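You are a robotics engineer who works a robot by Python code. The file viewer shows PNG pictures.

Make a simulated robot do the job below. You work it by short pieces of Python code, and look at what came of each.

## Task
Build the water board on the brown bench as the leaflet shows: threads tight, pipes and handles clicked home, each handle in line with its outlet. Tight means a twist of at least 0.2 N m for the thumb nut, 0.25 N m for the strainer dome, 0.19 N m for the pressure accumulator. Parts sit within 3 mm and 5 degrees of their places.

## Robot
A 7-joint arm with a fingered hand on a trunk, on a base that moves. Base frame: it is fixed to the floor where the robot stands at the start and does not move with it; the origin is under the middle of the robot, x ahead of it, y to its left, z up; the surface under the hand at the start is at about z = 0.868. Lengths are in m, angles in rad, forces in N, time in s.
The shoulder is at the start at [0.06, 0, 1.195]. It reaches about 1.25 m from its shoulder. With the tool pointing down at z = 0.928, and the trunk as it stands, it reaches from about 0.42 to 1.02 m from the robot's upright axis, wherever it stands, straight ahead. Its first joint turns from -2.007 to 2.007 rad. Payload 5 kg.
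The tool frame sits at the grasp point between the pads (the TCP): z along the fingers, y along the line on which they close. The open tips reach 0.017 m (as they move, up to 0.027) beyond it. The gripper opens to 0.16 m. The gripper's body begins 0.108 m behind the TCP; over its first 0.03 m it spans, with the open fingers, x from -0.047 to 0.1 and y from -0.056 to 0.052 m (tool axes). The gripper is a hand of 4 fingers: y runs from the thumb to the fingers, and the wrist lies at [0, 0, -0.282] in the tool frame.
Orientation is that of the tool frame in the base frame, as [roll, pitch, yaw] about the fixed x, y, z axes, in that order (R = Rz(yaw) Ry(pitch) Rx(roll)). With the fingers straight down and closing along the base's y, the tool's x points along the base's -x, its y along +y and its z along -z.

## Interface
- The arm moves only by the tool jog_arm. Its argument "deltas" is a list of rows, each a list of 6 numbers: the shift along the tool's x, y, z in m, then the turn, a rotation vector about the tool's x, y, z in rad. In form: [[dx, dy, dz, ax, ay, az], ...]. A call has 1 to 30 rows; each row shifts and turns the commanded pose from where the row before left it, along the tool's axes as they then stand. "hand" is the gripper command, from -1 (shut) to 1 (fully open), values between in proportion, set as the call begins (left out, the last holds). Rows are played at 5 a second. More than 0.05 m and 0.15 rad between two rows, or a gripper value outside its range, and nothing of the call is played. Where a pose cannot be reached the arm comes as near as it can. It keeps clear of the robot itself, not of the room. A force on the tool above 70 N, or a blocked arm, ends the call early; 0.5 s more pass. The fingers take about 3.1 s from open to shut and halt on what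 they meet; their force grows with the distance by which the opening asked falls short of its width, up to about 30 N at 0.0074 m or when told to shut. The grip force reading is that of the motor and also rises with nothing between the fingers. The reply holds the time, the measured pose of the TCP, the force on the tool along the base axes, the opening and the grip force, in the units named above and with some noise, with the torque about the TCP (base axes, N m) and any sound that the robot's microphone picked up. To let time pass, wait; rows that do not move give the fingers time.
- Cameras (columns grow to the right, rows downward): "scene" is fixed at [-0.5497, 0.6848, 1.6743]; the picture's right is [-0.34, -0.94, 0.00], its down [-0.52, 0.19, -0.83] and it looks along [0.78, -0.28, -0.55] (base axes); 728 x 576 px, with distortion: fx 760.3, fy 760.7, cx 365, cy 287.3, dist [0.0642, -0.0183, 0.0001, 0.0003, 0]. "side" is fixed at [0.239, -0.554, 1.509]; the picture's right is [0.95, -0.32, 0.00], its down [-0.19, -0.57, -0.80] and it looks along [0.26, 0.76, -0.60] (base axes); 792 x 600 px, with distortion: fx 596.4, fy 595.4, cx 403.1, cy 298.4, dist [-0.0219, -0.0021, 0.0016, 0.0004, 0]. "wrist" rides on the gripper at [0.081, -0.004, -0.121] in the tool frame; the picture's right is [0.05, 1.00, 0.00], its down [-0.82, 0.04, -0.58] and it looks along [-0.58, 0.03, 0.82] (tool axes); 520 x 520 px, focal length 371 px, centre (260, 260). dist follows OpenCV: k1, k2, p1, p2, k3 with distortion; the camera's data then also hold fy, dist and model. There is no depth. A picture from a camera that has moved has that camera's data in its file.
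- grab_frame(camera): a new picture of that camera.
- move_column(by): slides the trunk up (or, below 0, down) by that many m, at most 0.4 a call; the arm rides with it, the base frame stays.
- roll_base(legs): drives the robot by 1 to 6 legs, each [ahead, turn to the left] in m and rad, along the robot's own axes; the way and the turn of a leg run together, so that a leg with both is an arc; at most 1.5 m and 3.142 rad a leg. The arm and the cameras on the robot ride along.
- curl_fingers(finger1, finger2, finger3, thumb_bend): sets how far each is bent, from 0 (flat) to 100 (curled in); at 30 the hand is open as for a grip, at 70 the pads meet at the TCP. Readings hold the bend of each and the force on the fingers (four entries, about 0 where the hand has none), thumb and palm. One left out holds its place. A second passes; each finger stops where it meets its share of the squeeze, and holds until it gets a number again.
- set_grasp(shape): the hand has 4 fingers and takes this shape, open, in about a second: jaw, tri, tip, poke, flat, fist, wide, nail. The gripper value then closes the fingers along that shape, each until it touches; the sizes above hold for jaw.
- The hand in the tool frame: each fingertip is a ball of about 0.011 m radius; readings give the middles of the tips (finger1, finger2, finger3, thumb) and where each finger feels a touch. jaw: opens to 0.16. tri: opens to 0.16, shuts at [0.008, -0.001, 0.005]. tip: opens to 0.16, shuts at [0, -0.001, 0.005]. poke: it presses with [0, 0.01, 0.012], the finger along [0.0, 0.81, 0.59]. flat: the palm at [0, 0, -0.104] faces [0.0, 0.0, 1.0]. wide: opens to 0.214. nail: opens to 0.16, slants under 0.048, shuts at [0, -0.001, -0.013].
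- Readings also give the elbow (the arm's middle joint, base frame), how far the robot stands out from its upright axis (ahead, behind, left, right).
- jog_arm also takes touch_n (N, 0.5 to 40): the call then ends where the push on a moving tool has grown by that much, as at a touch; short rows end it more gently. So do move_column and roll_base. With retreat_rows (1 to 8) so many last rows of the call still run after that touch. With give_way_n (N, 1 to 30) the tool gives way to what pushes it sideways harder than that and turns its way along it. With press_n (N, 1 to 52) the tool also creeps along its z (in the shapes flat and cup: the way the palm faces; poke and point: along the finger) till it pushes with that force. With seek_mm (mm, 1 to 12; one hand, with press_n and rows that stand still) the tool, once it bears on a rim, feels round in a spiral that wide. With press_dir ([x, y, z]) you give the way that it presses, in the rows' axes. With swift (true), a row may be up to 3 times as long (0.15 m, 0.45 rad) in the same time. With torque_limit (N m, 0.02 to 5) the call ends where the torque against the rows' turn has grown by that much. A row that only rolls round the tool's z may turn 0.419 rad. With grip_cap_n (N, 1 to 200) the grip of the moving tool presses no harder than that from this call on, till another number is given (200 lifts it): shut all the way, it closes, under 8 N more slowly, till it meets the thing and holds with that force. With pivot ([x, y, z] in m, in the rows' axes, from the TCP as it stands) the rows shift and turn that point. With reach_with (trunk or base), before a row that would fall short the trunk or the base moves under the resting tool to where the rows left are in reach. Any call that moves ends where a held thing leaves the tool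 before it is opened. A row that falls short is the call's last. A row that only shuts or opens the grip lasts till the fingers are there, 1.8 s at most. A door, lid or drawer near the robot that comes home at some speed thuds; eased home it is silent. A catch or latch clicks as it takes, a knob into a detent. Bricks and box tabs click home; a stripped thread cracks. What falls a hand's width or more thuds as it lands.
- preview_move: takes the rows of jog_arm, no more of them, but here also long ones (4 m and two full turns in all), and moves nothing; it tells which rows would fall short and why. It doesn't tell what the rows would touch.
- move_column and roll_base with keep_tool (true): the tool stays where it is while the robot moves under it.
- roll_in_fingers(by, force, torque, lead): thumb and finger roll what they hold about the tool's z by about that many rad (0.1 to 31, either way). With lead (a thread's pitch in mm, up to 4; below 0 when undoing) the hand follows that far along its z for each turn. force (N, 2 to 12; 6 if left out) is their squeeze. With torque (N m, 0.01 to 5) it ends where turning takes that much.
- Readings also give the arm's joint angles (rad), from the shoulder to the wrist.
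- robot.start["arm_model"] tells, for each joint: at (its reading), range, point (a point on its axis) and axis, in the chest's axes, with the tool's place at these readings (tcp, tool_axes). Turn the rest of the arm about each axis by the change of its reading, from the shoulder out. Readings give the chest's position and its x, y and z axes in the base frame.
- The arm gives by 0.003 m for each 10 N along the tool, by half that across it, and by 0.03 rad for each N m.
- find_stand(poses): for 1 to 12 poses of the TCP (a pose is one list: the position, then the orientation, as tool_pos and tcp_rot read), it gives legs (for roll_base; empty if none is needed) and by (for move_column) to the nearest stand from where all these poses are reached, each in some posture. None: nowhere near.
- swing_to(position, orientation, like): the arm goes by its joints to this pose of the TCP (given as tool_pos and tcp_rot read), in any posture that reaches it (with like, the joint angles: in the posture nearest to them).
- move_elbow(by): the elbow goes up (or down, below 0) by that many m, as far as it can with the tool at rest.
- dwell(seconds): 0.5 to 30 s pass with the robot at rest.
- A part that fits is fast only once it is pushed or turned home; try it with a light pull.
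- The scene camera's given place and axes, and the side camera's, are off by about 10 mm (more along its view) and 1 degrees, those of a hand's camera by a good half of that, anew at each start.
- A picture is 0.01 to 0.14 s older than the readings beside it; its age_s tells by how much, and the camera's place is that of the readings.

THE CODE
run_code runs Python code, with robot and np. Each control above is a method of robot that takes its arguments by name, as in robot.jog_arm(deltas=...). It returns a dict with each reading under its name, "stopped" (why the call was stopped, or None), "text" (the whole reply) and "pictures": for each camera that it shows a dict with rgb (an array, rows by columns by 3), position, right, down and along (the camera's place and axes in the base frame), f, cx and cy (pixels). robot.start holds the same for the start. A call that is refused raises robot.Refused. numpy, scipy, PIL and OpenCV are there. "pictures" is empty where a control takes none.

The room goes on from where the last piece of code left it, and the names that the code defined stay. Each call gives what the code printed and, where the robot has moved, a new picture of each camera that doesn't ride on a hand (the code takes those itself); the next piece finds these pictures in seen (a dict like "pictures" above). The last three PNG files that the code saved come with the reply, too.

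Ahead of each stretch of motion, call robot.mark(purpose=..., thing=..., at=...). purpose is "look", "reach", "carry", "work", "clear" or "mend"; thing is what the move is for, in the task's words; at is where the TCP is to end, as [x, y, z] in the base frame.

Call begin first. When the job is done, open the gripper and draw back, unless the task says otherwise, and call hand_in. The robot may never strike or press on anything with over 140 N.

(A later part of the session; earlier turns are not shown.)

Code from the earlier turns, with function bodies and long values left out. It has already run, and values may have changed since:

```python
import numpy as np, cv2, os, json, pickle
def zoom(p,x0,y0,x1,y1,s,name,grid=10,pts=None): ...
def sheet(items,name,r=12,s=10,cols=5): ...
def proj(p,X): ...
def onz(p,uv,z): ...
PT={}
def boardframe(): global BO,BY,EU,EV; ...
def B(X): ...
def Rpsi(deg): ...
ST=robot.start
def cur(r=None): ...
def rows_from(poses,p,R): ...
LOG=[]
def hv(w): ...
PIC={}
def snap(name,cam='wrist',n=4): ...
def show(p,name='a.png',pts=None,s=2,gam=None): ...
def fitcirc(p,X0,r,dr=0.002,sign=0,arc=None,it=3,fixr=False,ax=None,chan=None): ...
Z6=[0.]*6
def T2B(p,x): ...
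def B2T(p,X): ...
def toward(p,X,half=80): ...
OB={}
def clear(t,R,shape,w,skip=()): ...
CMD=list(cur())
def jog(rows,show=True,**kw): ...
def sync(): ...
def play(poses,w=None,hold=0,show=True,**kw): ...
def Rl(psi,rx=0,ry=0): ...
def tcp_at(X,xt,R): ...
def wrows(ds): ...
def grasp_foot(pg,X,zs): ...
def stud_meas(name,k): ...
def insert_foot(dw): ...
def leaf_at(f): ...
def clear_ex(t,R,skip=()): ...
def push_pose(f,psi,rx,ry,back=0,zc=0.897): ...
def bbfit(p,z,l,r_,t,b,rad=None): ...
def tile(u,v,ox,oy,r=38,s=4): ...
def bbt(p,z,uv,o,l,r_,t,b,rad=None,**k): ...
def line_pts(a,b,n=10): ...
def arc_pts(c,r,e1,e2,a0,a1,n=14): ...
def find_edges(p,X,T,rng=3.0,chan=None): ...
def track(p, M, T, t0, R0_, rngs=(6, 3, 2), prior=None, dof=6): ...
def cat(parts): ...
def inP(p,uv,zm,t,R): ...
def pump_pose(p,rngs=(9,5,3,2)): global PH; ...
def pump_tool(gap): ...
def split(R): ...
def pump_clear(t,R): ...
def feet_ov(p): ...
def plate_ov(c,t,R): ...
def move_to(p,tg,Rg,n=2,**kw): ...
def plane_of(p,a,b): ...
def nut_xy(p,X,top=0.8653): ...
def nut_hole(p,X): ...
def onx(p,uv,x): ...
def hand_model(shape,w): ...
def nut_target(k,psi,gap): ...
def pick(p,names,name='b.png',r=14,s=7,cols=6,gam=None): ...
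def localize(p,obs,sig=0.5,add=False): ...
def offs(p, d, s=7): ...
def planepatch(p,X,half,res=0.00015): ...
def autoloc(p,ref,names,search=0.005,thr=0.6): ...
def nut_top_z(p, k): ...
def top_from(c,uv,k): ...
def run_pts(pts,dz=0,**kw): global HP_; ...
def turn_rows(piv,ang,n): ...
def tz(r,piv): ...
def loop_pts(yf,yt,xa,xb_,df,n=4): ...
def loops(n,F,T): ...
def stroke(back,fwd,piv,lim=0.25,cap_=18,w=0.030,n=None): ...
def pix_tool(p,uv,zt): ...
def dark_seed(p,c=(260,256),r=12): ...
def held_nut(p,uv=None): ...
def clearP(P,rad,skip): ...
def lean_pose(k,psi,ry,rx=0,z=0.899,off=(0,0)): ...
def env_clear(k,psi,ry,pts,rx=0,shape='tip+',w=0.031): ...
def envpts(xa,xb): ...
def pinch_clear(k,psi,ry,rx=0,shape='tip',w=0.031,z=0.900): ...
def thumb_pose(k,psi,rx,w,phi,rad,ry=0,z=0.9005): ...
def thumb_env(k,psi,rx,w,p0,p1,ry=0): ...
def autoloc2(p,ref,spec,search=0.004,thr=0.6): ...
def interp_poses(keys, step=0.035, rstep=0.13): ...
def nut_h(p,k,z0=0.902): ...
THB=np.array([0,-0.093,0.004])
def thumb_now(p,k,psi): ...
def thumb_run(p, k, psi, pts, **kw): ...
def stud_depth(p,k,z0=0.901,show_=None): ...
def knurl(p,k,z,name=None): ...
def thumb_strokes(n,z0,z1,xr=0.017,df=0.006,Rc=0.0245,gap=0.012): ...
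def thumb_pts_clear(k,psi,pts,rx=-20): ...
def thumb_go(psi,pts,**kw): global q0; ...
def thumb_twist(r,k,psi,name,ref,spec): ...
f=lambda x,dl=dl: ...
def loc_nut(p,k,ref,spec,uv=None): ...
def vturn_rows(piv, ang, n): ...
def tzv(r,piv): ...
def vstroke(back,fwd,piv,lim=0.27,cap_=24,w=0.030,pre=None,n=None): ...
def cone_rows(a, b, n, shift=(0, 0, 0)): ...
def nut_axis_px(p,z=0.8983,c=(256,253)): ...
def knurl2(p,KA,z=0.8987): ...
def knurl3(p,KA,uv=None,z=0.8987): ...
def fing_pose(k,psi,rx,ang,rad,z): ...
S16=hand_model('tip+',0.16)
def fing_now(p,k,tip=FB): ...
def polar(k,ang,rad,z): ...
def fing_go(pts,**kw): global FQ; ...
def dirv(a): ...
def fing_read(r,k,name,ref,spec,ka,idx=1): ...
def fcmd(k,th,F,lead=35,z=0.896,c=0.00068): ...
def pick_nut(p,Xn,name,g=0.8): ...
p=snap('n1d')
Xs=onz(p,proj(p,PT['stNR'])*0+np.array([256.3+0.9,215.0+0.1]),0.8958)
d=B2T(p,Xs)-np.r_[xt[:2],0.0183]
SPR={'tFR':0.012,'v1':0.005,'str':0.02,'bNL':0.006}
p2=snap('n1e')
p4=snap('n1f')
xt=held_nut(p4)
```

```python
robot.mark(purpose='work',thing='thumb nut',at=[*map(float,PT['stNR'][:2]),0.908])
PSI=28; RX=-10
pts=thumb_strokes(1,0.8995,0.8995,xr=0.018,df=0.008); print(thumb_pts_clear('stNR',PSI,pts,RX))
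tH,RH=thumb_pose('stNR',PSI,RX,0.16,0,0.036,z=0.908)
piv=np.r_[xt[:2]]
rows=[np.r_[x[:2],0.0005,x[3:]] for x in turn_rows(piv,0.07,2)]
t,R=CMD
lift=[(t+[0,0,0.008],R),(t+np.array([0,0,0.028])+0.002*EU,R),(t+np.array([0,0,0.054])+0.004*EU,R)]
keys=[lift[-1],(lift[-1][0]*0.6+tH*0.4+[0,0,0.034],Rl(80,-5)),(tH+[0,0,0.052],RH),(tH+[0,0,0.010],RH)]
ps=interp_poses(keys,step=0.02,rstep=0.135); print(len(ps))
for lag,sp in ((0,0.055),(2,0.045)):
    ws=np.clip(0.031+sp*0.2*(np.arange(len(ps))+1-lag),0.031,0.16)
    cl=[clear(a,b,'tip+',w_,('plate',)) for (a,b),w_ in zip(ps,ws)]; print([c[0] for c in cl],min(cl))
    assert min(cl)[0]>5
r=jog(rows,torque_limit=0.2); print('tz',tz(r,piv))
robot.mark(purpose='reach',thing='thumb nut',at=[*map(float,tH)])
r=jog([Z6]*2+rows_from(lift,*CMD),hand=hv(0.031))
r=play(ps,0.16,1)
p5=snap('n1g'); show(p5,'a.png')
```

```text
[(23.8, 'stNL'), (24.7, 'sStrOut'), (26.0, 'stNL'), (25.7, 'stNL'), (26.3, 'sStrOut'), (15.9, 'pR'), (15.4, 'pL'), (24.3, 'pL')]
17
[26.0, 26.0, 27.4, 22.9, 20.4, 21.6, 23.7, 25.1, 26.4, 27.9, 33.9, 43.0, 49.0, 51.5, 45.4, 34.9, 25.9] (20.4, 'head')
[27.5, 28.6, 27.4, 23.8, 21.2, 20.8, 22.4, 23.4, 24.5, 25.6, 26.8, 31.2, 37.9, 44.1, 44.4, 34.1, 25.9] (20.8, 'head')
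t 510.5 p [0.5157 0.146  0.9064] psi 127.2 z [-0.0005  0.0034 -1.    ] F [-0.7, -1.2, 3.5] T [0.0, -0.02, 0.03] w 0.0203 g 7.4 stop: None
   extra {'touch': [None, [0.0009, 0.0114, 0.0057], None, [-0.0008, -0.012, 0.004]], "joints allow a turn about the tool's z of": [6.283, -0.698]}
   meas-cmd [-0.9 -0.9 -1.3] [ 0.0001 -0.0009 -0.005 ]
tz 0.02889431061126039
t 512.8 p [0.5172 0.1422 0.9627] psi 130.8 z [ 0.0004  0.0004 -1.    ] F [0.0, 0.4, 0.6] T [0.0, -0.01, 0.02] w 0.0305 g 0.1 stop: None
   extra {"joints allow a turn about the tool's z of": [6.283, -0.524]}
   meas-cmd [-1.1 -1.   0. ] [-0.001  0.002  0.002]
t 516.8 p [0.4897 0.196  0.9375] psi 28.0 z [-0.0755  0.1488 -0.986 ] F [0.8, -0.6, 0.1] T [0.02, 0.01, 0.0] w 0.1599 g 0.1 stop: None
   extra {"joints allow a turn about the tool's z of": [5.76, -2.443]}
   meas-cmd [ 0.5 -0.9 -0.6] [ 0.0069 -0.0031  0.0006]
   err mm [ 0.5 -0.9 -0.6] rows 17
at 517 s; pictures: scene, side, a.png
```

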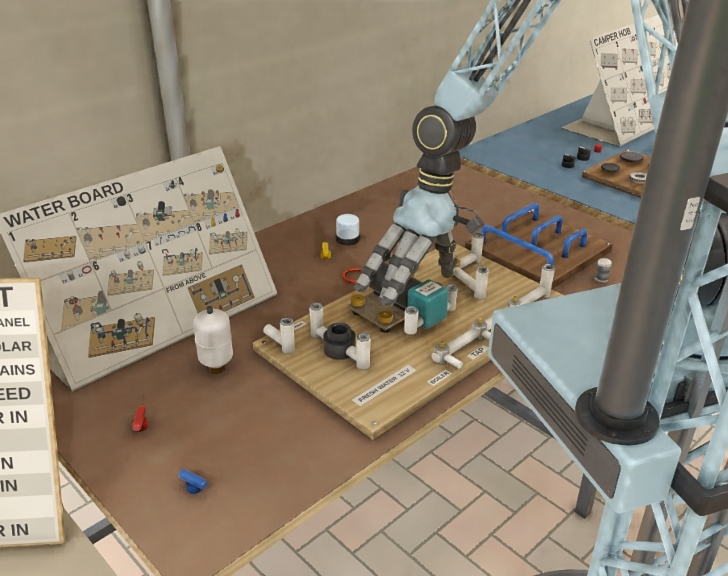

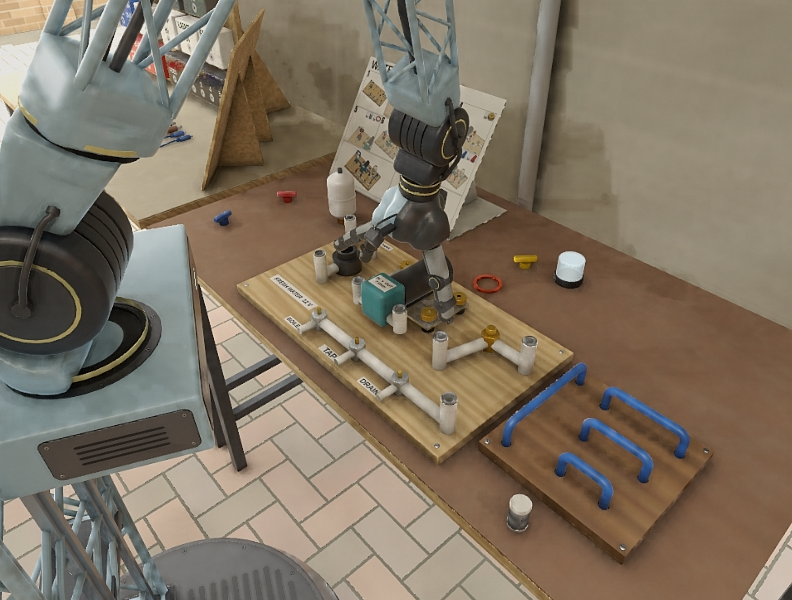

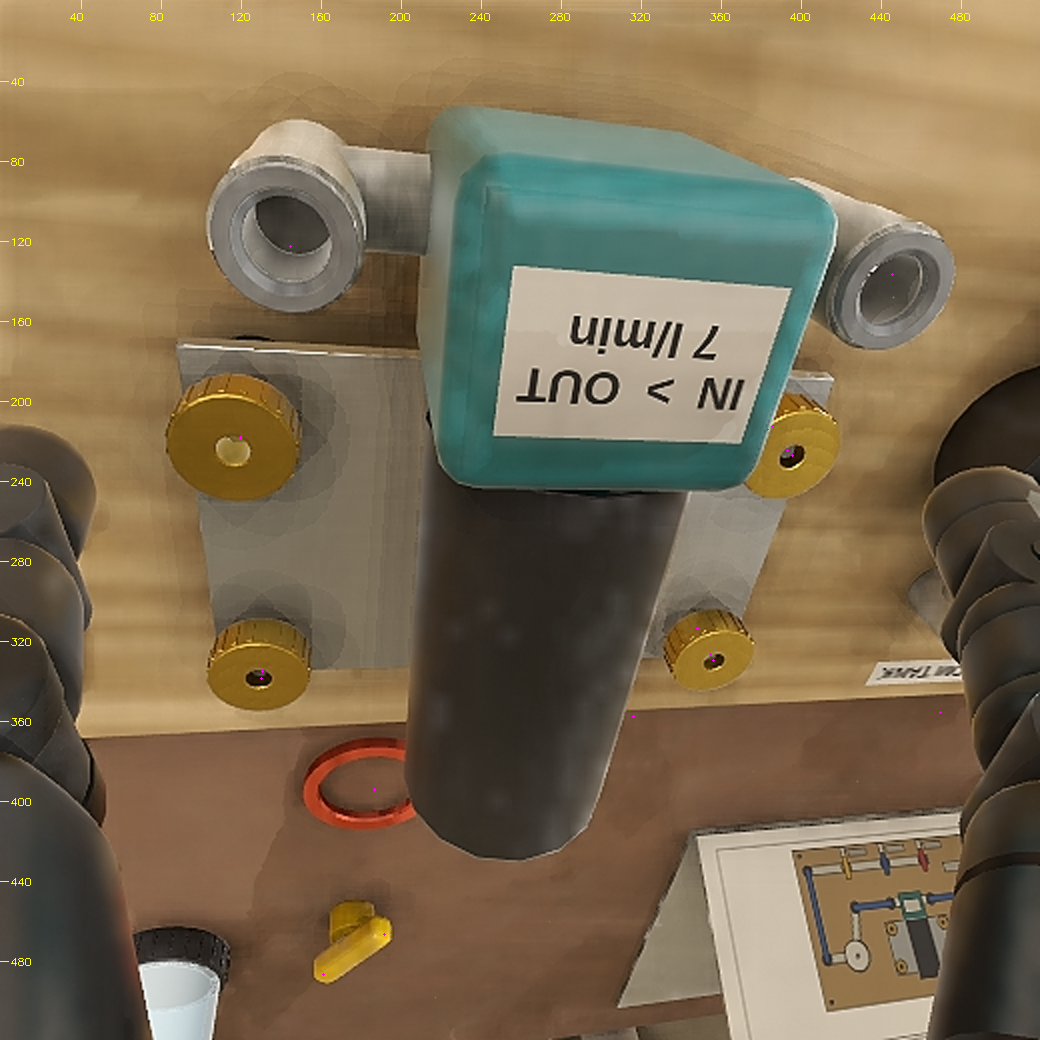

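```python
SPN={'tFL':0.011,'tFR':0.011,'tNL':0.006}
autoloc2(p5,PIC['n2D'],SPN)
def nut_h2(p,k,z0):
    X0=np.r_[PT[k][:2],z0+0.0004]
    a=toward(p,X0,0)[0]
    Xr,r2,res2,E=fitcirc(p,X0,0.0128,dr=0.002,chan=(-0.3,-1,1.2),it=4,arc=(a+110,a+250),fixr=True)
    Xh,rr,res,E2=fitcirc(p,Xr,0.0033,dr=0.001,sign=0,it=3)
    return top_from(p,proj(p,Xr),k),top_from(p,proj(p,Xh),k),np.r_[E,E2]
h=nut_h2(p5,'stNR',0.9027); print(h[:2],nut_h2(p5,'stFR',0.8983)[:2])
q0=thumb_now(p5,'stNR',PSI); print(q0)
robot.mark(purpose='work',thing='thumb nut',at=[*map(float,tH)])
pts=[(-0.012,-0.033,0.908)]+thumb_strokes(6,0.9015,0.9005,xr=0.018,df=0.008)
def thumb_go(psi,pts,chunk=25,**kw):
    global q0
    Rh=Rpsi(psi); ds=[]
    for x in pts:
        d=Rh@np.r_[np.array(x[:2])-q0[:2],0]; d[2]=x[2]-q0[2]; ds.append(d); q0=np.array(x)
    i=0
    while i<len(ds):
        n=chunk if i==0 else 24
        r=jog(wrows(ds[i:i+n]),**kw); i+=n
        if r['stopped']: break
    return r
r=thumb_go(PSI,pts)
p6=snap('n1h'); autoloc2(p6,p5,SPN); h2=nut_h2(p6,'stNR',0.901); print(h2[:2],thumb_now(p6,'stNR',PSI),q0)
sheet([('g',p5,tuple(proj(p5,np.r_[PT['stNR'][:2],0.901])),h[2]),('h',p6,tuple(proj(p6,np.r_[PT['stNR'][:2],0.901])),h2[2])],'a.png',r=45,s=5,cols=2)
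```

```text
tFL 0.86 [0.3 0.4]; tFR 0.86 [ 0.4 -0.6]; tNL 0.91 [0.2 0.3]; extra [ 0.2 -0.1  0.8  0.2  0.1 -0.9] res [-0.3  0.1  0.3  0.2 -0.  -0.2]
((np.float64(0.9012385917148016), array([ 0. , -0.3])), (np.float64(0.9023326363187082), array([ 0. , -0.2]))) ((np.float64(0.8976748482414225), array([-0. ,  0.1])), (np.float64(0.898049835099596), array([-0. ,  0.1])))
[ 0.0004 -0.0356  0.9165]
t 522.2 p [0.4909 0.1956 0.9278] psi 28.0 z [-0.0789  0.1548 -0.9848] F [-0.5, 0.1, -0.8] T [0.03, -0.01, 0.03] w 0.1598 g 0.1 stop: None
   extra {"joints allow a turn about the tool's z of": [5.76, -2.269]}
   meas-cmd [ 0.8 -0.5 -1.8] [-0.0018 -0.0022 -0.0006]
t 527.5 p [0.489  0.1982 0.9285] psi 28.0 z [-0.0789  0.1548 -0.9848] F [-0.3, -0.4, -0.1] T [-0.01, -0.03, -0.01] w 0.16 g 0.1 stop: None
   extra {"joints allow a turn about the tool's z of": [5.76, -2.443]}
   meas-cmd [-1.3  2.3 -0. ] [-0.0013 -0.0016 -0.0004]
tFL 0.91 [1.  1.6]; tFR 0.94 [1.8 0. ]; tNL 0.90 [0.3 1.5]; extra [-0.1 -0.7  1.5  0.6  0.  -0.4] res [-0.1  0.1  0.3 -0.1 -0.2 -0.1]
((np.float64(0.8997965344970691), array([ 0. , -0.3])), (np.float64(0.9007196892338347), array([ 0. , -0.2]))) [-0.0007 -0.0342  0.9072] [ 0.     -0.0365  0.9075]
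at 527 s; pictures: scene, side, a.png
```

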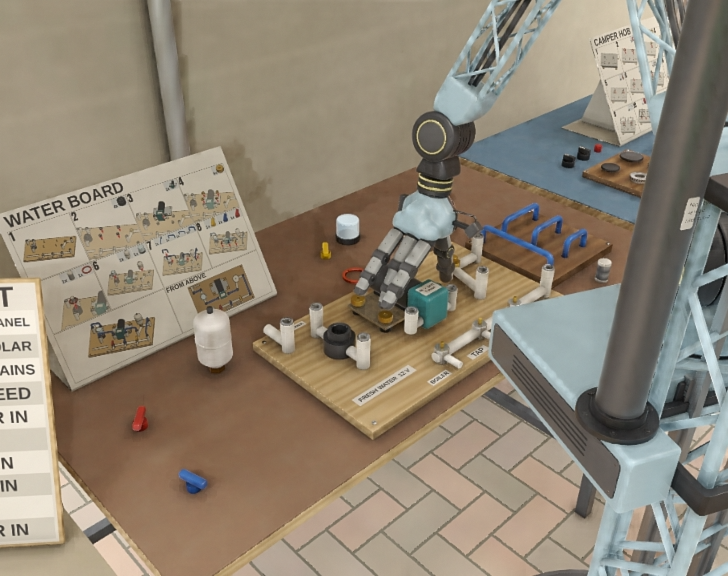

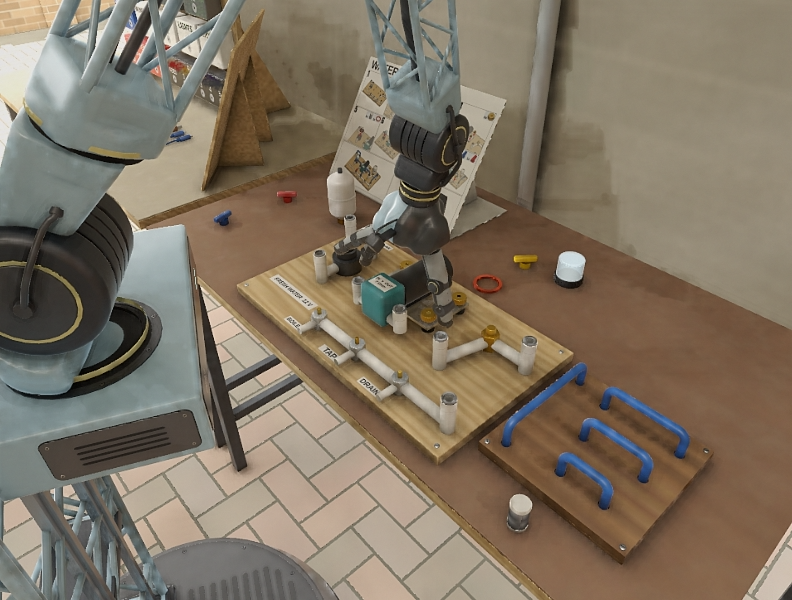

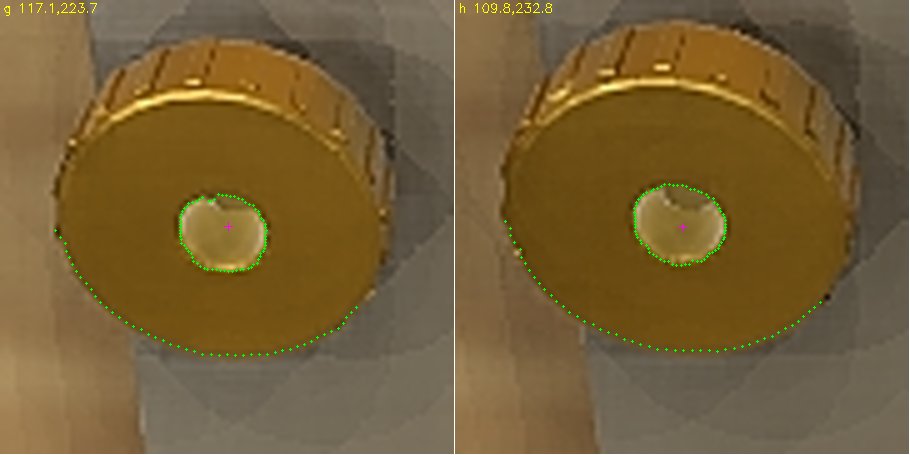

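```python
print(cur(), ST.keys())
```

```text
(array([0.489 , 0.1982, 0.9285]), array([[-0.883 , -0.4627, -0.0789],
       [-0.4694,  0.8693,  0.1548],
       [-0.003 ,  0.1737, -0.9848]])) dict_keys(['stopped', 'text', 'time', 'tool_pos', 'tcp_rot', 'wrist_force', 'ft_torque', 'gripper_width', 'grip_force', 'shape', 'bend', 'finger forces', 'fingertips', 'joint angles', 'elbow', "joints allow a turn about the tool's z of", 'trunk travel left (down, up)', 'robot x, y, heading', 'stands out', 'chest position', 'chest axes', 'pictures'])
at 527 s; pictures: none, as the robot has not moved
```

```python
for k,v in OB.items(): print(k,v)
for k,v in PT.items(): print(k,np.round(v,4),np.round(B(v),1))
print(list(PIC.keys()))
print(ST['text'])
```

```text
y([-166.,   93.,  882.]), array([-166.,  -26.,  882.]), 8)
tankpipe ('cap', array([-231.,   93.,  882.]), array([-231.,  146.,  882.]), 8)
accp1 ('cap', array([141., -27., 882.]), array([164.,  63., 882.]), 8)
accp2 ('cap', array([237.,  63., 882.]), array([164.,  63., 882.]), 8)
man ('cap', array([ -75., -106.,  882.]), array([ 237., -106.,  882.]), 9)
v1o ('cap', array([ -59.8242, -106.    ,  882.    ]), array([ -59.8242, -147.    ,  882.    ]), 6)
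v2o ('cap', array([  39.8331, -106.    ,  882.    ]), array([  39.8331, -147.    ,  882.    ]), 6)
v3o ('cap', array([ 139.597, -106.   ,  882.   ]), array([ 139.597, -147.   ,  882.   ]), 6)
red ('cap', array([-489.2373,  132.8182,  868.7504]), array([-518.314 ,   99.8918,  870.5927]), 7)
yel ('cap', array([ 56.6052, 327.3018, 869.6751]), array([ 28.5988, 291.1208, 872.3431]), 7)
blue ('cap', array([-517.9188,  -22.115 ,  868.4388]), array([-505.039 ,  -66.4787,  872.089 ]), 7)
pipeL ('cap', array([309.786 , -67.1185, 903.    ]), array([310.1034, 102.136 , 903.    ]), 6)
leg1L ('cyl', array([309.786 , -67.1185]), 6, 900)
leg2L ('cyl', array([310.1034, 102.136 ]), 6, 900)
pipeA ('cap', array([362.2055,  87.9495, 903.    ]), array([477.5977,  87.5098, 903.    ]), 6)
leg1A ('cyl', array([362.2055,  87.9495]), 6, 900)
leg2A ('cyl', array([477.5977,  87.5098]), 6, 900)
pipeB ('cap', array([374.7587,  17.6916, 903.    ]), array([464.8189,  17.4547, 903.    ]), 6)
leg1B ('cyl', array([374.7587,  17.6916]), 6, 900)
leg2B ('cyl', array([464.8189,  17.4547]), 6, 900)
pipeC ('cap', array([387.402 , -52.1866, 903.    ]), array([452.5518, -52.118 , 903.    ]), 6)
leg1C ('cyl', array([387.402 , -52.1866]), 6, 900)
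leg2C ('cyl', array([452.5518, -52.118 ]), 6, 900)
board ('box', array([-262., -153.,  840.]), array([262., 153., 868.]))
rack ('box', array([281., -95., 840.]), array([508., 129., 870.]))
wall ('box', array([-2000.,   550.,     0.]), array([2000.,  900., 3000.]))
leafbase ('leafb',)
leaflet ('leaf',)
wallpipe ('cyl', array([-141.,  541.]), 25, 3000)
motor ('cap', array([  0. ,  30. , 915.5]), array([  0. ,  92. , 915.5]), 28.5)
motorend ('box', array([-20.,  90., 890.]), array([ 20., 120., 936.]))
head ('box', array([-31., -44., 884.]), array([ 31.,   6., 947.]))
plate ('box', array([-80.,   8., 868.]), array([ 80., 108., 884.]))
pL ('cyl', array([-52.5, -27.9]), 11.5, 929)
pR ('cyl', array([ 51. , -27.9]), 11.5, 929)
pLp ('cap', array([-52., -27., 900.]), array([ 52., -27., 900.]), 9)
acc [0.4759 0.573  0.9766] [-339.5  154.4  976.6]
bFL [0.4977 0.4844 0.8686] [-249.6  139.4  868.6]
bFR [0.6947 0.0254 0.8686] [250.  138.8 868.6]
bNL [0.242  0.3749 0.8686] [-250.1 -138.7  868.6]
bNR [ 0.4395 -0.0839  0.8686] [ 249.4 -138.9  868.6]
dome [0.8254 0.2149 0.8986] [127.6 333.8 898.6]
f1 [0.5408 0.4635 0.8622] [-213.3  170.7  862.2]
f2 [0.6031 0.4026 0.8621] [-132.7  203.8  862.1]
f3 [0.5752 0.3067 0.88  ] [-55.7 140.3 880. ]
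f4 [ 0.7594 -0.0385  0.8621] [334.2 172.9 862.1]
n1 [0.4656 0.6597 0.8651] [-423.2  179.3  865.1]
n2 [0.8651 0.3867 0.8653] [-14.4 438.2 865.3]
n3 [0.8146 0.3498 0.8651] [ -0.6 377.2 865.1]
n4 [0.828  0.0591 0.865 ] [271.7 274.5 865. ]
pA [0.3919 0.5134 0.8981] [-318.1   53.7  898.1]
pB [0.3531 0.6097 0.8981] [-421.8   56.2  898.1]
rFL [ 0.693  -0.0196  0.8698] [290.6 119.4 869.8]
rFR [ 0.7755 -0.211   0.8698] [499.  119.4 869.8]
rNL [ 0.506  -0.1004  0.8698] [290.8 -84.3 869.8]
rNR [ 0.5878 -0.2916  0.8698] [498.8 -84.9 869.8]
ring [0.673  0.2516 0.8538] [ 33.7 208.3 853.8]
sAccIn [0.4994 0.0597 0.929 ] [141.1 -27.1 929. ]
sAccOut [0.6201 0.0065 0.929 ] [237.8  62.8 929. ]
sMan [ 0.4644 -0.0604  0.929 ] [ 237.6 -106.7  929. ]
sStrIn [0.4881 0.3895 0.9291] [-166.2   93.   929.1]
sStrOut [0.3783 0.3432 0.929 ] [-167.1  -26.1  929. ]
sTank [0.4625 0.4499 0.929 ] [-231.8   93.4  929. ]
scr [ 0.4948 -0.2141  0.8922] [ 390.9 -139.6  892.2]
stFL [0.529  0.298  0.8957] [-66.   94.4 895.7]
stFR [0.5813 0.1765 0.8958] [ 66.3  94.3 895.8]
stNL [0.4625 0.2695 0.8957] [-66.1  22.  895.7]
stNR [0.515  0.1484 0.8958] [ 65.8  22.4 895.8]
str [0.4333 0.3665 0.912 ] [-166.7   33.6  912. ]
tee [0.5912 0.0735 0.9082] [164.8  62.7 908.2]
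v1 [0.3469 0.213  0.906 ] [ -60.  -106.5  906. ]
v2 [0.3861 0.1214 0.906 ] [  39.7 -106.7  906. ]
v3 [0.4254 0.0293 0.9061] [ 139.8 -107.1  906.1]
tA1 [0.7221 0.0871 0.9748] [204.1 188.4 974.8]
tA2 [ 0.7528 -0.0115  0.9713] [306.8 177.5 971.3]
tA3 [0.7824 0.0878 0.9749] [227.3 243.9 974.9]
tAt [ 0.752  -0.0717  0.9736] [361.7 152.9 973.6]
t01 [0.6043 0.0838 1.1886] [ 160.5   78.8 1188.6]
t02 [0.635  0.0836 1.1881] [ 172.9  107.  1188.1]
t03 [0.6649 0.0834 1.1882] [ 184.9  134.3 1188.2]
t0t [ 0.6347 -0.098   1.1899] [ 339.6   34.8 1189.9]
h1 [0.352  0.482  0.8543] [-305.     4.7  854.3]
h2 [0.2852 0.4547 0.8544] [-306.4  -67.5  854.4]
h3 [0.3018 0.6047 0.8543] [-437.5    7.1  854.3]
h4 [0.235  0.5773 0.8544] [-438.8  -65.2  854.4]
red1 [0.3939 0.7002 0.8688] [-488.8  129.4  868.8]
red2 [0.3521 0.7137 0.8706] [-517.7   96.3  870.6]
yel1 [0.7902 0.2774 0.8697] [ 56.2 326.1 869.7]
yel2 [0.7458 0.2887 0.8723] [ 28.4 289.8 872.3]
blue1 [0.2404 0.6646 0.8684] [-516.8  -25.7  868.4]
blue2 [0.2048 0.6351 0.8721] [-503.8  -70.   872.1]
motorEnd [0.2344 0.5032 0.8868] [-371.   -95.   886.8]
label [0.3595 0.5561 0.9172] [-370.1   40.8  917.2]
L1 [ 0.5297 -0.1122  0.87  ] [311.  -67.2 870. ]
L2 [ 0.685  -0.0449  0.87  ] [310.7 102.  870. ]
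A1 [ 0.6928 -0.0983  0.87  ] [362.8  88.  870. ]
A2 [ 0.7385 -0.2043  0.87  ] [478.2  88.1 870. ]
B1 [ 0.6334 -0.1379  0.87  ] [375.7  17.8 870. ]
B2 [ 0.6692 -0.2206  0.87  ] [465.7  18.  870. ]
C1 [ 0.5744 -0.1774  0.87  ] [388.6 -52.  870. ]
C2 [ 0.6005 -0.2371  0.87  ] [453.7 -51.6 870. ]
f1o [0.5923 0.4621 0.8621] [-191.6  217.4  862.1]
f3o [0.7367 0.3759 0.8621] [-55.3 316.  862.1]
stFLb [0.529 0.298 0.884] [-66.   94.4 884. ]
stNLb [0.4625 0.2695 0.884 ] [-66.1  22.  884. ]
hNL [0.4613 0.2702 0.884 ] [-67.3  21.2 884. ]
pL [0.4223 0.2376 0.928 ] [-52.7 -27.5 928. ]
tNL [0.4625 0.2695 0.8983] [-66.1  22.  898.3]
tFL [0.529  0.298  0.8983] [-66.   94.4 898.3]
tFR [0.5813 0.1765 0.8983] [ 66.3  94.3 898.3]
pL2 [0.4197 0.2341 0.928 ] [-50.6 -31.3 928. ]
pR2 [0.463  0.1423 0.928 ] [ 50.9 -27.8 928. ]
stNRl [0.5151 0.1482 0.8958] [ 66.1  22.3 895.8]
['f4a', 'f4b', 'd', 's', 'f4c', 'f4d', 'f4e', 's1a', 's1b', 's1c', 's1d', 'f2a', 'f2b', 'f2c', 's2a', 's2b', 's2c', 'f3a', 'f3b', 'f3c', 's3a', 'sM', 'dM', 'f3d', 'f3e', 'f3f', 's3b', 's3c', 'lp0', 'lp1', 'lp2', 'f1a', 'f1b', 'f1c', 's4a', 's4b', 's4c', 'pu0', 'pu1', 'pu2', 'pu3', 'pu4', 'pu5', 'pu6', 'n4a', 'n4b', 'hd', 'hs', 'n4c', 'n4d', 'n4e', 'n4f', 'n4g', 'n4h', 'n4i', 'n4j', 'n4k', 'n4l', 'n4m', 'n4n', 'n4o', 'n4p', 'n4q', 'n4r', 'n4s', 'n4t', 'n4u', 'n4v', 'n4w', 'n4x', 'n4y', 'n3a', 'n3b', 'n3c', 'n3d', 'n3e', 'n3f', 'n3g', 'n3h', 'n3i', 'n3j', 'n3k', 'n2a', 'n2b', 'n2c', 'n2d', 'n2e', 'n2f', 'n2g', 'n2h', 'n2i', 'n2j0', 'n2j1', 'n2k', 'n2l', 'n2m', 'n2n', 'n2o', 'n2p', 'n2q', 'n2r', 'n2s', 'n2t', 'n2u', 'n2v', 'n2w0', 'n2w1', 'n2w2', 'n2w3', 'n2x', 'n2y', 'n2z0', 'n2z1', 'n2z2', 'n2z3', 'n2A', 'n2B', 'n2C', 'n2D', 'n2E', 'n2F', 'n2G', 'n2H', 'n2I', 'n2J', 'n2K', 'n1a', 'n1b', 'n1c', 'n1d', 'n1e', 'n1f', 'n1g', 'n1h']
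time: 527.5
tool_pos: [0.489, 0.1982, 0.9285]
tcp_rot: [2.967, 0.003, -2.653]
wrist_force: [-0.3, -0.4, -0.1]
ft_torque: [-0.01, -0.03, -0.01]
gripper_width: 0.16
grip_force: 0.1
shape: tip
bend: [2.0, 30.0, 2.0, 30.0]
finger forces: [0.1, 0.1, 0.0, 0.1, 0.0, 0.0]
fingertips: [[0.0298, 0.1244, -0.0153], [0.0001, 0.0905, 0.0059], [-0.03, 0.1242, -0.0154], [0.0003, -0.0928, 0.0051]]
joint angles: [0.157, 0.55, 0.559, 2.29, -0.272, 0.41, -1.471]
elbow: [0.3501, -0.0221, 1.6047]
joints allow a turn about the tool's z of: [5.76, -2.443]
trunk travel left (down, up): [-0.552, 0.438]
robot x, y, heading: [0.0013, 0.0025, -0.004]
stands out: [0.578, 0.31, 0.35, 0.35]
chest position: [-0.0002, 0.0002, 1.1971]
chest axes: [[1.0, 0.0003, 0.0001], [-0.0003, 1.0, -0.0001], [-0.0001, 0.0001, 1.0]]
at 527 s; pictures: none, as the robot has not moved
```

```python
robot.mark(purpose='work',thing='thumb nut',at=[float(x) for x in cur()[0]])
n0=len(LOG)
r=thumb_go(PSI,thumb_strokes(6,0.9005,0.8997,xr=0.018,df=0.008),chunk=24)
p=snap('n1i'); autoloc2(p,PIC['n1g'],SPN)
a,b,E=nut_h2(p,'stNR',0.8985); print(a,b); print(thumb_now(p,'stNR',PSI),q0)
show(p,'a.png',pts=E)
```

```text
t 532.7 p [0.4907 0.1975 0.9307] psi 28.0 z [-0.0789  0.1548 -0.9848] F [0.4, 0.0, 0.7] T [0.03, -0.02, 0.01] w 0.1593 g 0.0 stop: None
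   extra {"joints allow a turn about the tool's z of": [5.76, -2.443]}
   meas-cmd [0.7 1.  2.5] [-0.001  -0.0012 -0.0003]
t 538.0 p [0.4893 0.1967 0.9283] psi 28.0 z [-0.0789  0.1548 -0.9848] F [0.4, -1.3, 0.5] T [0.04, 0.02, -0.01] w 0.16 g 0.1 stop: None
   extra {"joints allow a turn about the tool's z of": [5.76, -2.443]}
   meas-cmd [-0.8 -0.1 -0. ] [-0.0008 -0.0009 -0.0002]
tFL 0.91 [1.6 0.7]; tFR 0.92 [ 2.6 -0.7]; tNL 0.88 [0.9 0.4]; extra [ 0.8 -0.8  1.5  0.8  0.9  0.2] res [-0.1  0.1  0.3 -0.2 -0.1 -0. ]
(np.float64(0.8984340309240029), array([ 0. , -0.4])) (np.float64(0.8992223279160529), array([ 0. , -0.2]))
[-0.0005 -0.036   0.908 ] [ 0.     -0.0365  0.9067]
at 538 s; pictures: scene, side, a.png
```

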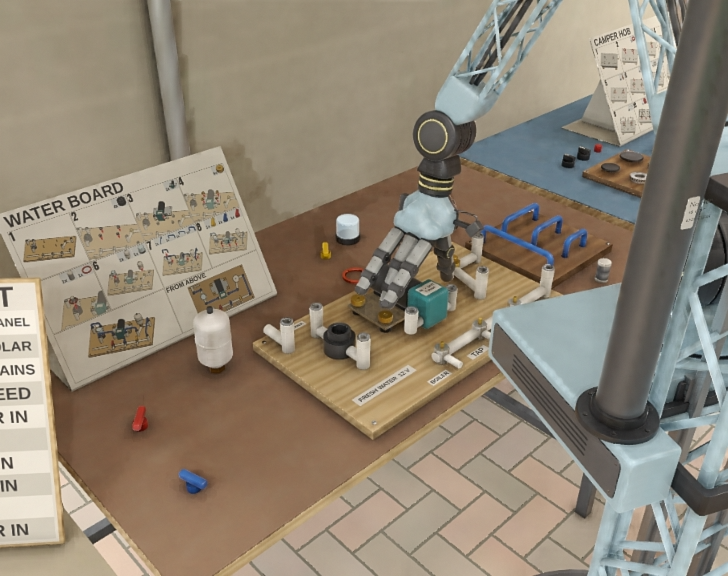

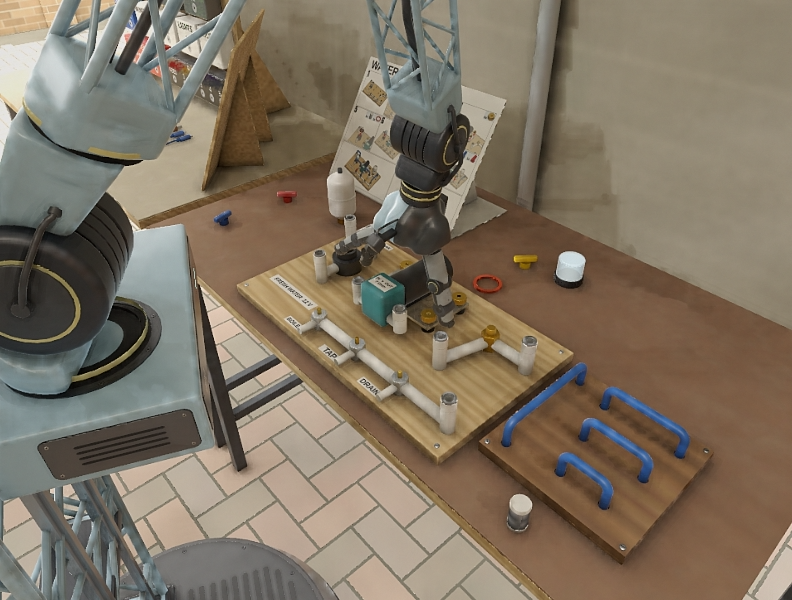

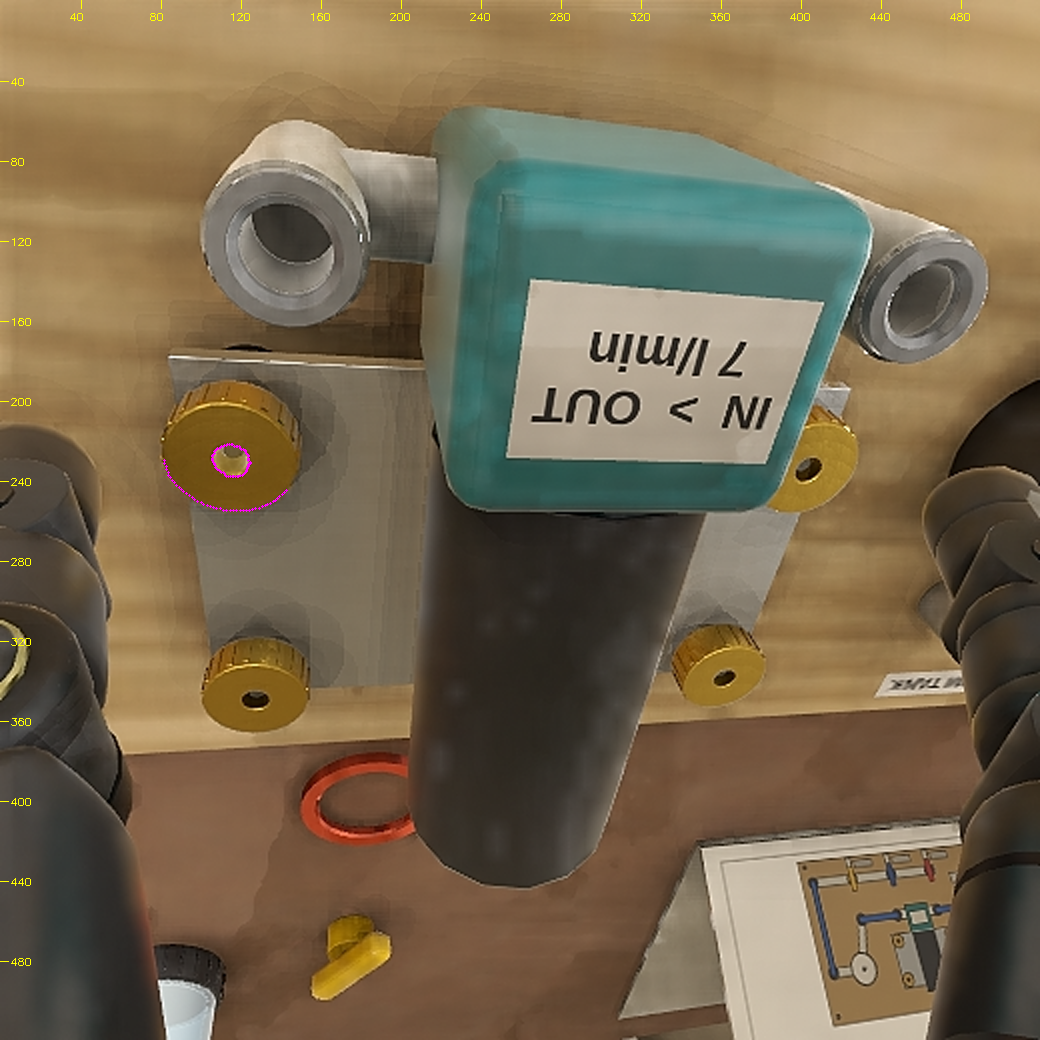

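```python
r=thumb_go(PSI,thumb_strokes(4,0.8993,0.8988,xr=0.018,df=0.008),chunk=24)
p=snap('n1j'); autoloc2(p,PIC['n1g'],SPN)
a,b,E=nut_h2(p,'stNR',0.898); print(a,b); print(thumb_now(p,'stNR',PSI),q0)
print(nut_h2(p,'stFR',0.898)[:2])
zoom(p,60,160,200,380,5,'a.png',pts=E)
```

```text
t 543.2 p [0.4906 0.1976 0.9291] psi 28.0 z [-0.0789  0.1548 -0.9848] F [0.2, -0.2, -0.7] T [-0.01, -0.02, 0.0] w 0.16 g 0.0 stop: None
   extra {"joints allow a turn about the tool's z of": [5.76, -2.443]}
   meas-cmd [0.7 0.9 1.5] [-0.0006 -0.0007 -0.0002]
t 545.3 p [0.49   0.1967 0.9282] psi 28.0 z [-0.0789  0.1548 -0.9848] F [-0.3, -0.3, -0.1] T [0.0, -0.02, 0.02] w 0.16 g 0.0 stop: None
   extra {"joints allow a turn about the tool's z of": [5.76, -2.269]}
   meas-cmd [-0.1 -0.3  0.4] [-0.0004 -0.0005 -0.0001]
tFL 0.91 [-0.9 -1.3]; tFR 0.95 [-0.6 -1.8]; tNL 0.88 [-1.  -1.3]; extra [ 0.7  1.   1.5 -0.7  0.7 -0. ] res [-0.1  0.1  0.3 -0.  -0.1  0.1]
(np.float64(0.8972871259595078), array([ 0.1, -0.4])) (np.float64(0.8980687395121415), array([ 0. , -0.4]))
[-0.0008 -0.0361  0.9075] [ 0.     -0.0365  0.9058]
((np.float64(0.8977454748216062), array([ 0., -0.])), (np.float64(0.8981124426721545), array([ 0. , -0.1])))
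at 545 s; pictures: scene, side, a.png
```

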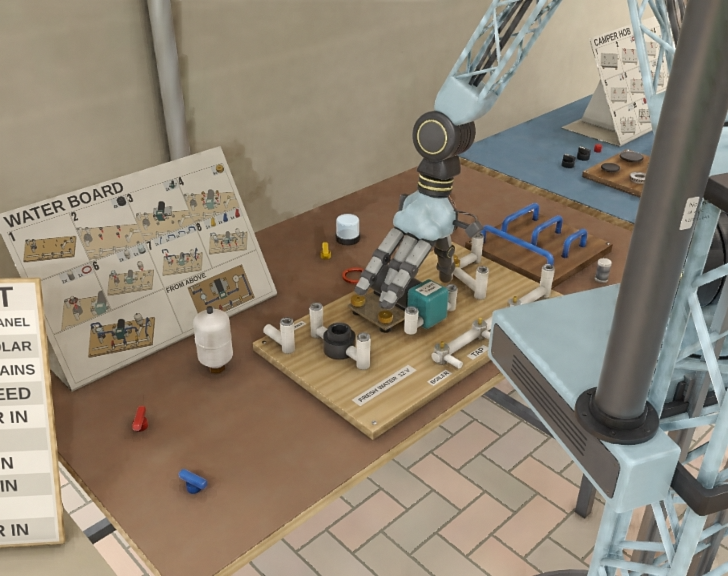

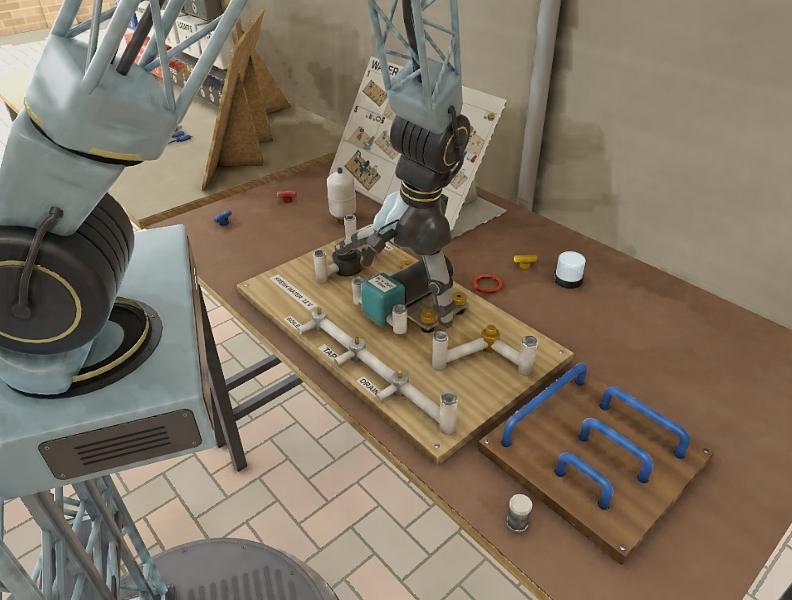

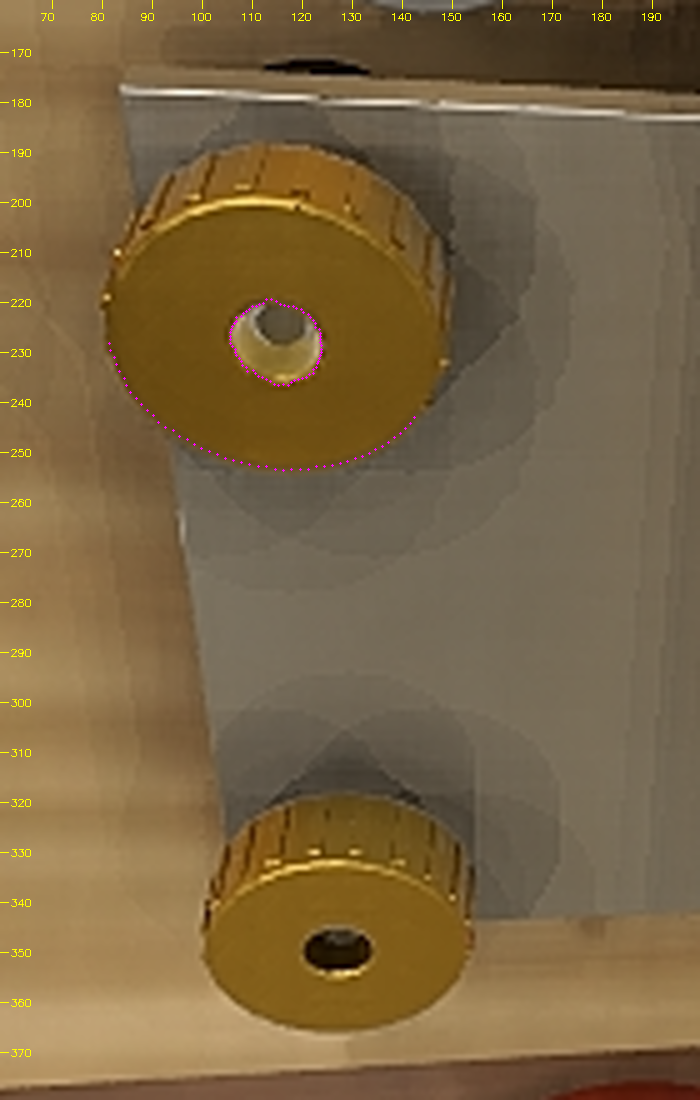

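```python
R=Rl(28,-10,0)
for ang in (280,290,300,310,320):
  for z in (0.899,0.897,0.895,0.893):
    X=polar('stNR',ang,0.0235,z); t=tcp_at(X,THB,R)
    print(ang,z,clear(t,R,'tip+',0.16,skip=('stNR',)),clear(t,R,'tip+',0.16,skip=('stNR','plate')),end=' | ')
  print()
for l in LOG[-400:]:
    if l.get('touch') and 440<l['time']<500 and np.linalg.norm(l['wrist_force'])>8: print(l['time'],l['wrist_force'],l['ft_torque'],l['finger forces'],l['touch'],l['fingertips'][1])
```

```text
280 0.899 (3.3, 'plate') (17.0, 'board') | 280 0.897 (1.6, 'plate') (15.0, 'board') | 280 0.895 (0.0, 'plate') (13.0, 'board') | 280 0.893 (-1.5, 'plate') (11.0, 'board') | 
290 0.899 (3.6, 'plate') (17.0, 'board') | 290 0.897 (2.0, 'plate') (15.0, 'board') | 290 0.895 (0.4, 'plate') (13.0, 'board') | 290 0.893 (-1.1, 'plate') (11.0, 'board') | 
300 0.899 (3.6, 'plate') (17.0, 'board') | 300 0.897 (1.9, 'plate') (15.0, 'board') | 300 0.895 (0.3, 'plate') (13.0, 'board') | 300 0.893 (-1.1, 'plate') (11.0, 'board') | 
310 0.899 (3.2, 'plate') (17.0, 'board') | 310 0.897 (1.5, 'plate') (15.0, 'board') | 310 0.895 (-0.2, 'plate') (13.0, 'board') | 310 0.893 (-1.7, 'plate') (11.0, 'board') | 
320 0.899 (2.5, 'plate') (17.0, 'board') | 320 0.897 (0.7, 'plate') (15.0, 'board') | 320 0.895 (-1.0, 'plate') (13.0, 'board') | 320 0.893 (-2.7, 'plate') (11.0, 'board') | 
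451.8 [-0.8, -1.6, 12.9] [-0.03, -0.13, 0.01] [0.1, 10.0, 0.0, 0.1, 21.9, 0.1] [None, [0.0017, 0.0112, 0.0144], None, [-0.0033, -0.0128, 0.0113]] [0.0009, 0.014, 0.0042]
476.2 [-4.5, 0.5, 16.3] [0.02, 0.07, 0.15] [0.0, 29.2, 0.0, 0.0, 24.4, 0.0] [None, [0.0017, 0.0101, 0.0121], None, [-0.0032, -0.0135, 0.0144]] [-0.0002, 0.013, 0.0036]
485.7 [-11.1, -2.5, 0.0] [0.03, 0.17, 0.95] [0.1, 10.5, 0.0, 0.0, 0.0, 0.1] [None, [-0.0069, 0.0866, 0.0041], None, None] [-0.0005, 0.0919, 0.0068]
487.4 [-10.6, 8.4, 0.9] [0.16, 0.19, 0.74] [0.0, 13.4, 0.1, 0.1, 0.0, 0.0] [None, [-0.0028, 0.0888, 0.0045], None, None] [-0.0004, 0.0966, 0.0039]
488.9 [-16.4, 18.3, 0.4] [0.33, 0.26, 0.86] [0.0, 23.1, 0.1, 0.0, 0.0, 0.0] [None, [-0.0026, 0.0897, 0.0048], None, None] [-0.0002, 0.0973, 0.0036]
490.2 [-20.8, 21.8, -0.1] [0.39, 0.39, 1.09] [0.0, 28.1, 0.1, 0.0, 0.0, 0.0] [None, [-0.0015, 0.0878, 0.0049], None, None] [0.0, 0.0948, 0.0039]
491.1 [-21.4, 23.8, 0.2] [0.38, 0.35, 1.05] [0.0, 30.0, 0.0, 0.1, 0.0, 0.1] [None, [0.0009, 0.0883, 0.0052], None, None] [0.0, 0.0948, 0.0039]
at 545 s; pictures: none, as the robot has not moved
```

```python
p=PIC['n1j']; FQ=T2B(p,THB); sync(); KS=[]
print(fing_now(p,'stNR',THB))
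A0=312
KA=toward(p,PT['stNR'],0)[0]; print(KA)
KS.append(knurl3(p,KA,tuple(proj(p,np.r_[PT['stNR'][:2],0.8987]))))
base=polar('stNR',A0,0.0245,0.8955)
rad=-dirv(A0); tan=dirv(A0-90)
pts=[polar('stNR',A0-3,0.034,0.900),polar('stNR',A0,0.029,0.896),base,base+rad*0.003,base+rad*0.006+tan*0.002,base+rad*0.007+tan*0.005]
r=fing_go(pts+[pts[-1]]*4)
q=fing_read(r,'stNR','n1k',PIC['n1g'],SPN,KA,idx=3)
print(r['fingertips'],r.get('touch'))
show(q,'a.png',pts=[])
```

```text
(np.float64(299.3), np.float64(36.1), np.float64(0.9075))
-172.98444461968523
t 547.8 p [0.483  0.2111 0.9173] psi 28.3 z [-0.0707  0.1547 -0.9854] F [7.2, -6.4, -1.0] T [-0.08, -0.09, 0.2] w 0.1595 g 0.0 stop: None
   extra {'mean force': [5.19, -4.26, 0.01], 'touch': [None, None, None, [0.0008, -0.0838, 0.0032]], "joints allow a turn about the tool's z of": [5.76, -2.443]}
   meas-cmd [ 2.7 -0.7  1.1] [ 0.004  -0.0072 -0.0053]
tFL 0.93 [ 0.2 -0.4]; tFR 0.93 [ 0.  -0.6]; tNL 0.95 [ 0.2 -0.3]; extra [ 0.4  0.1  0.2 -0.1  0.4 -0.8] res [ 0.   0.   0.1  0.1 -0.1 -0.1]
ball (302.2, 22.5, 0.8967) F 6.7 at 321 Fz 0.0 twist(T) 0.011 contact 302 deg r 11.0 z 0.8987 twist(F) 0.024 [0.1, 0.0, 0.0, 0.1, 8.3, 0.1] [7.2, -6.4, -1.0]
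[[0.0298, 0.1244, -0.0153], [0.0001, 0.0905, 0.0059], [-0.03, 0.1242, -0.0154], [0.0, -0.0954, 0.0032]] [None, None, None, [0.0008, -0.0838, 0.0032]]
at 548 s; pictures: scene, side, b.png, a.png
```

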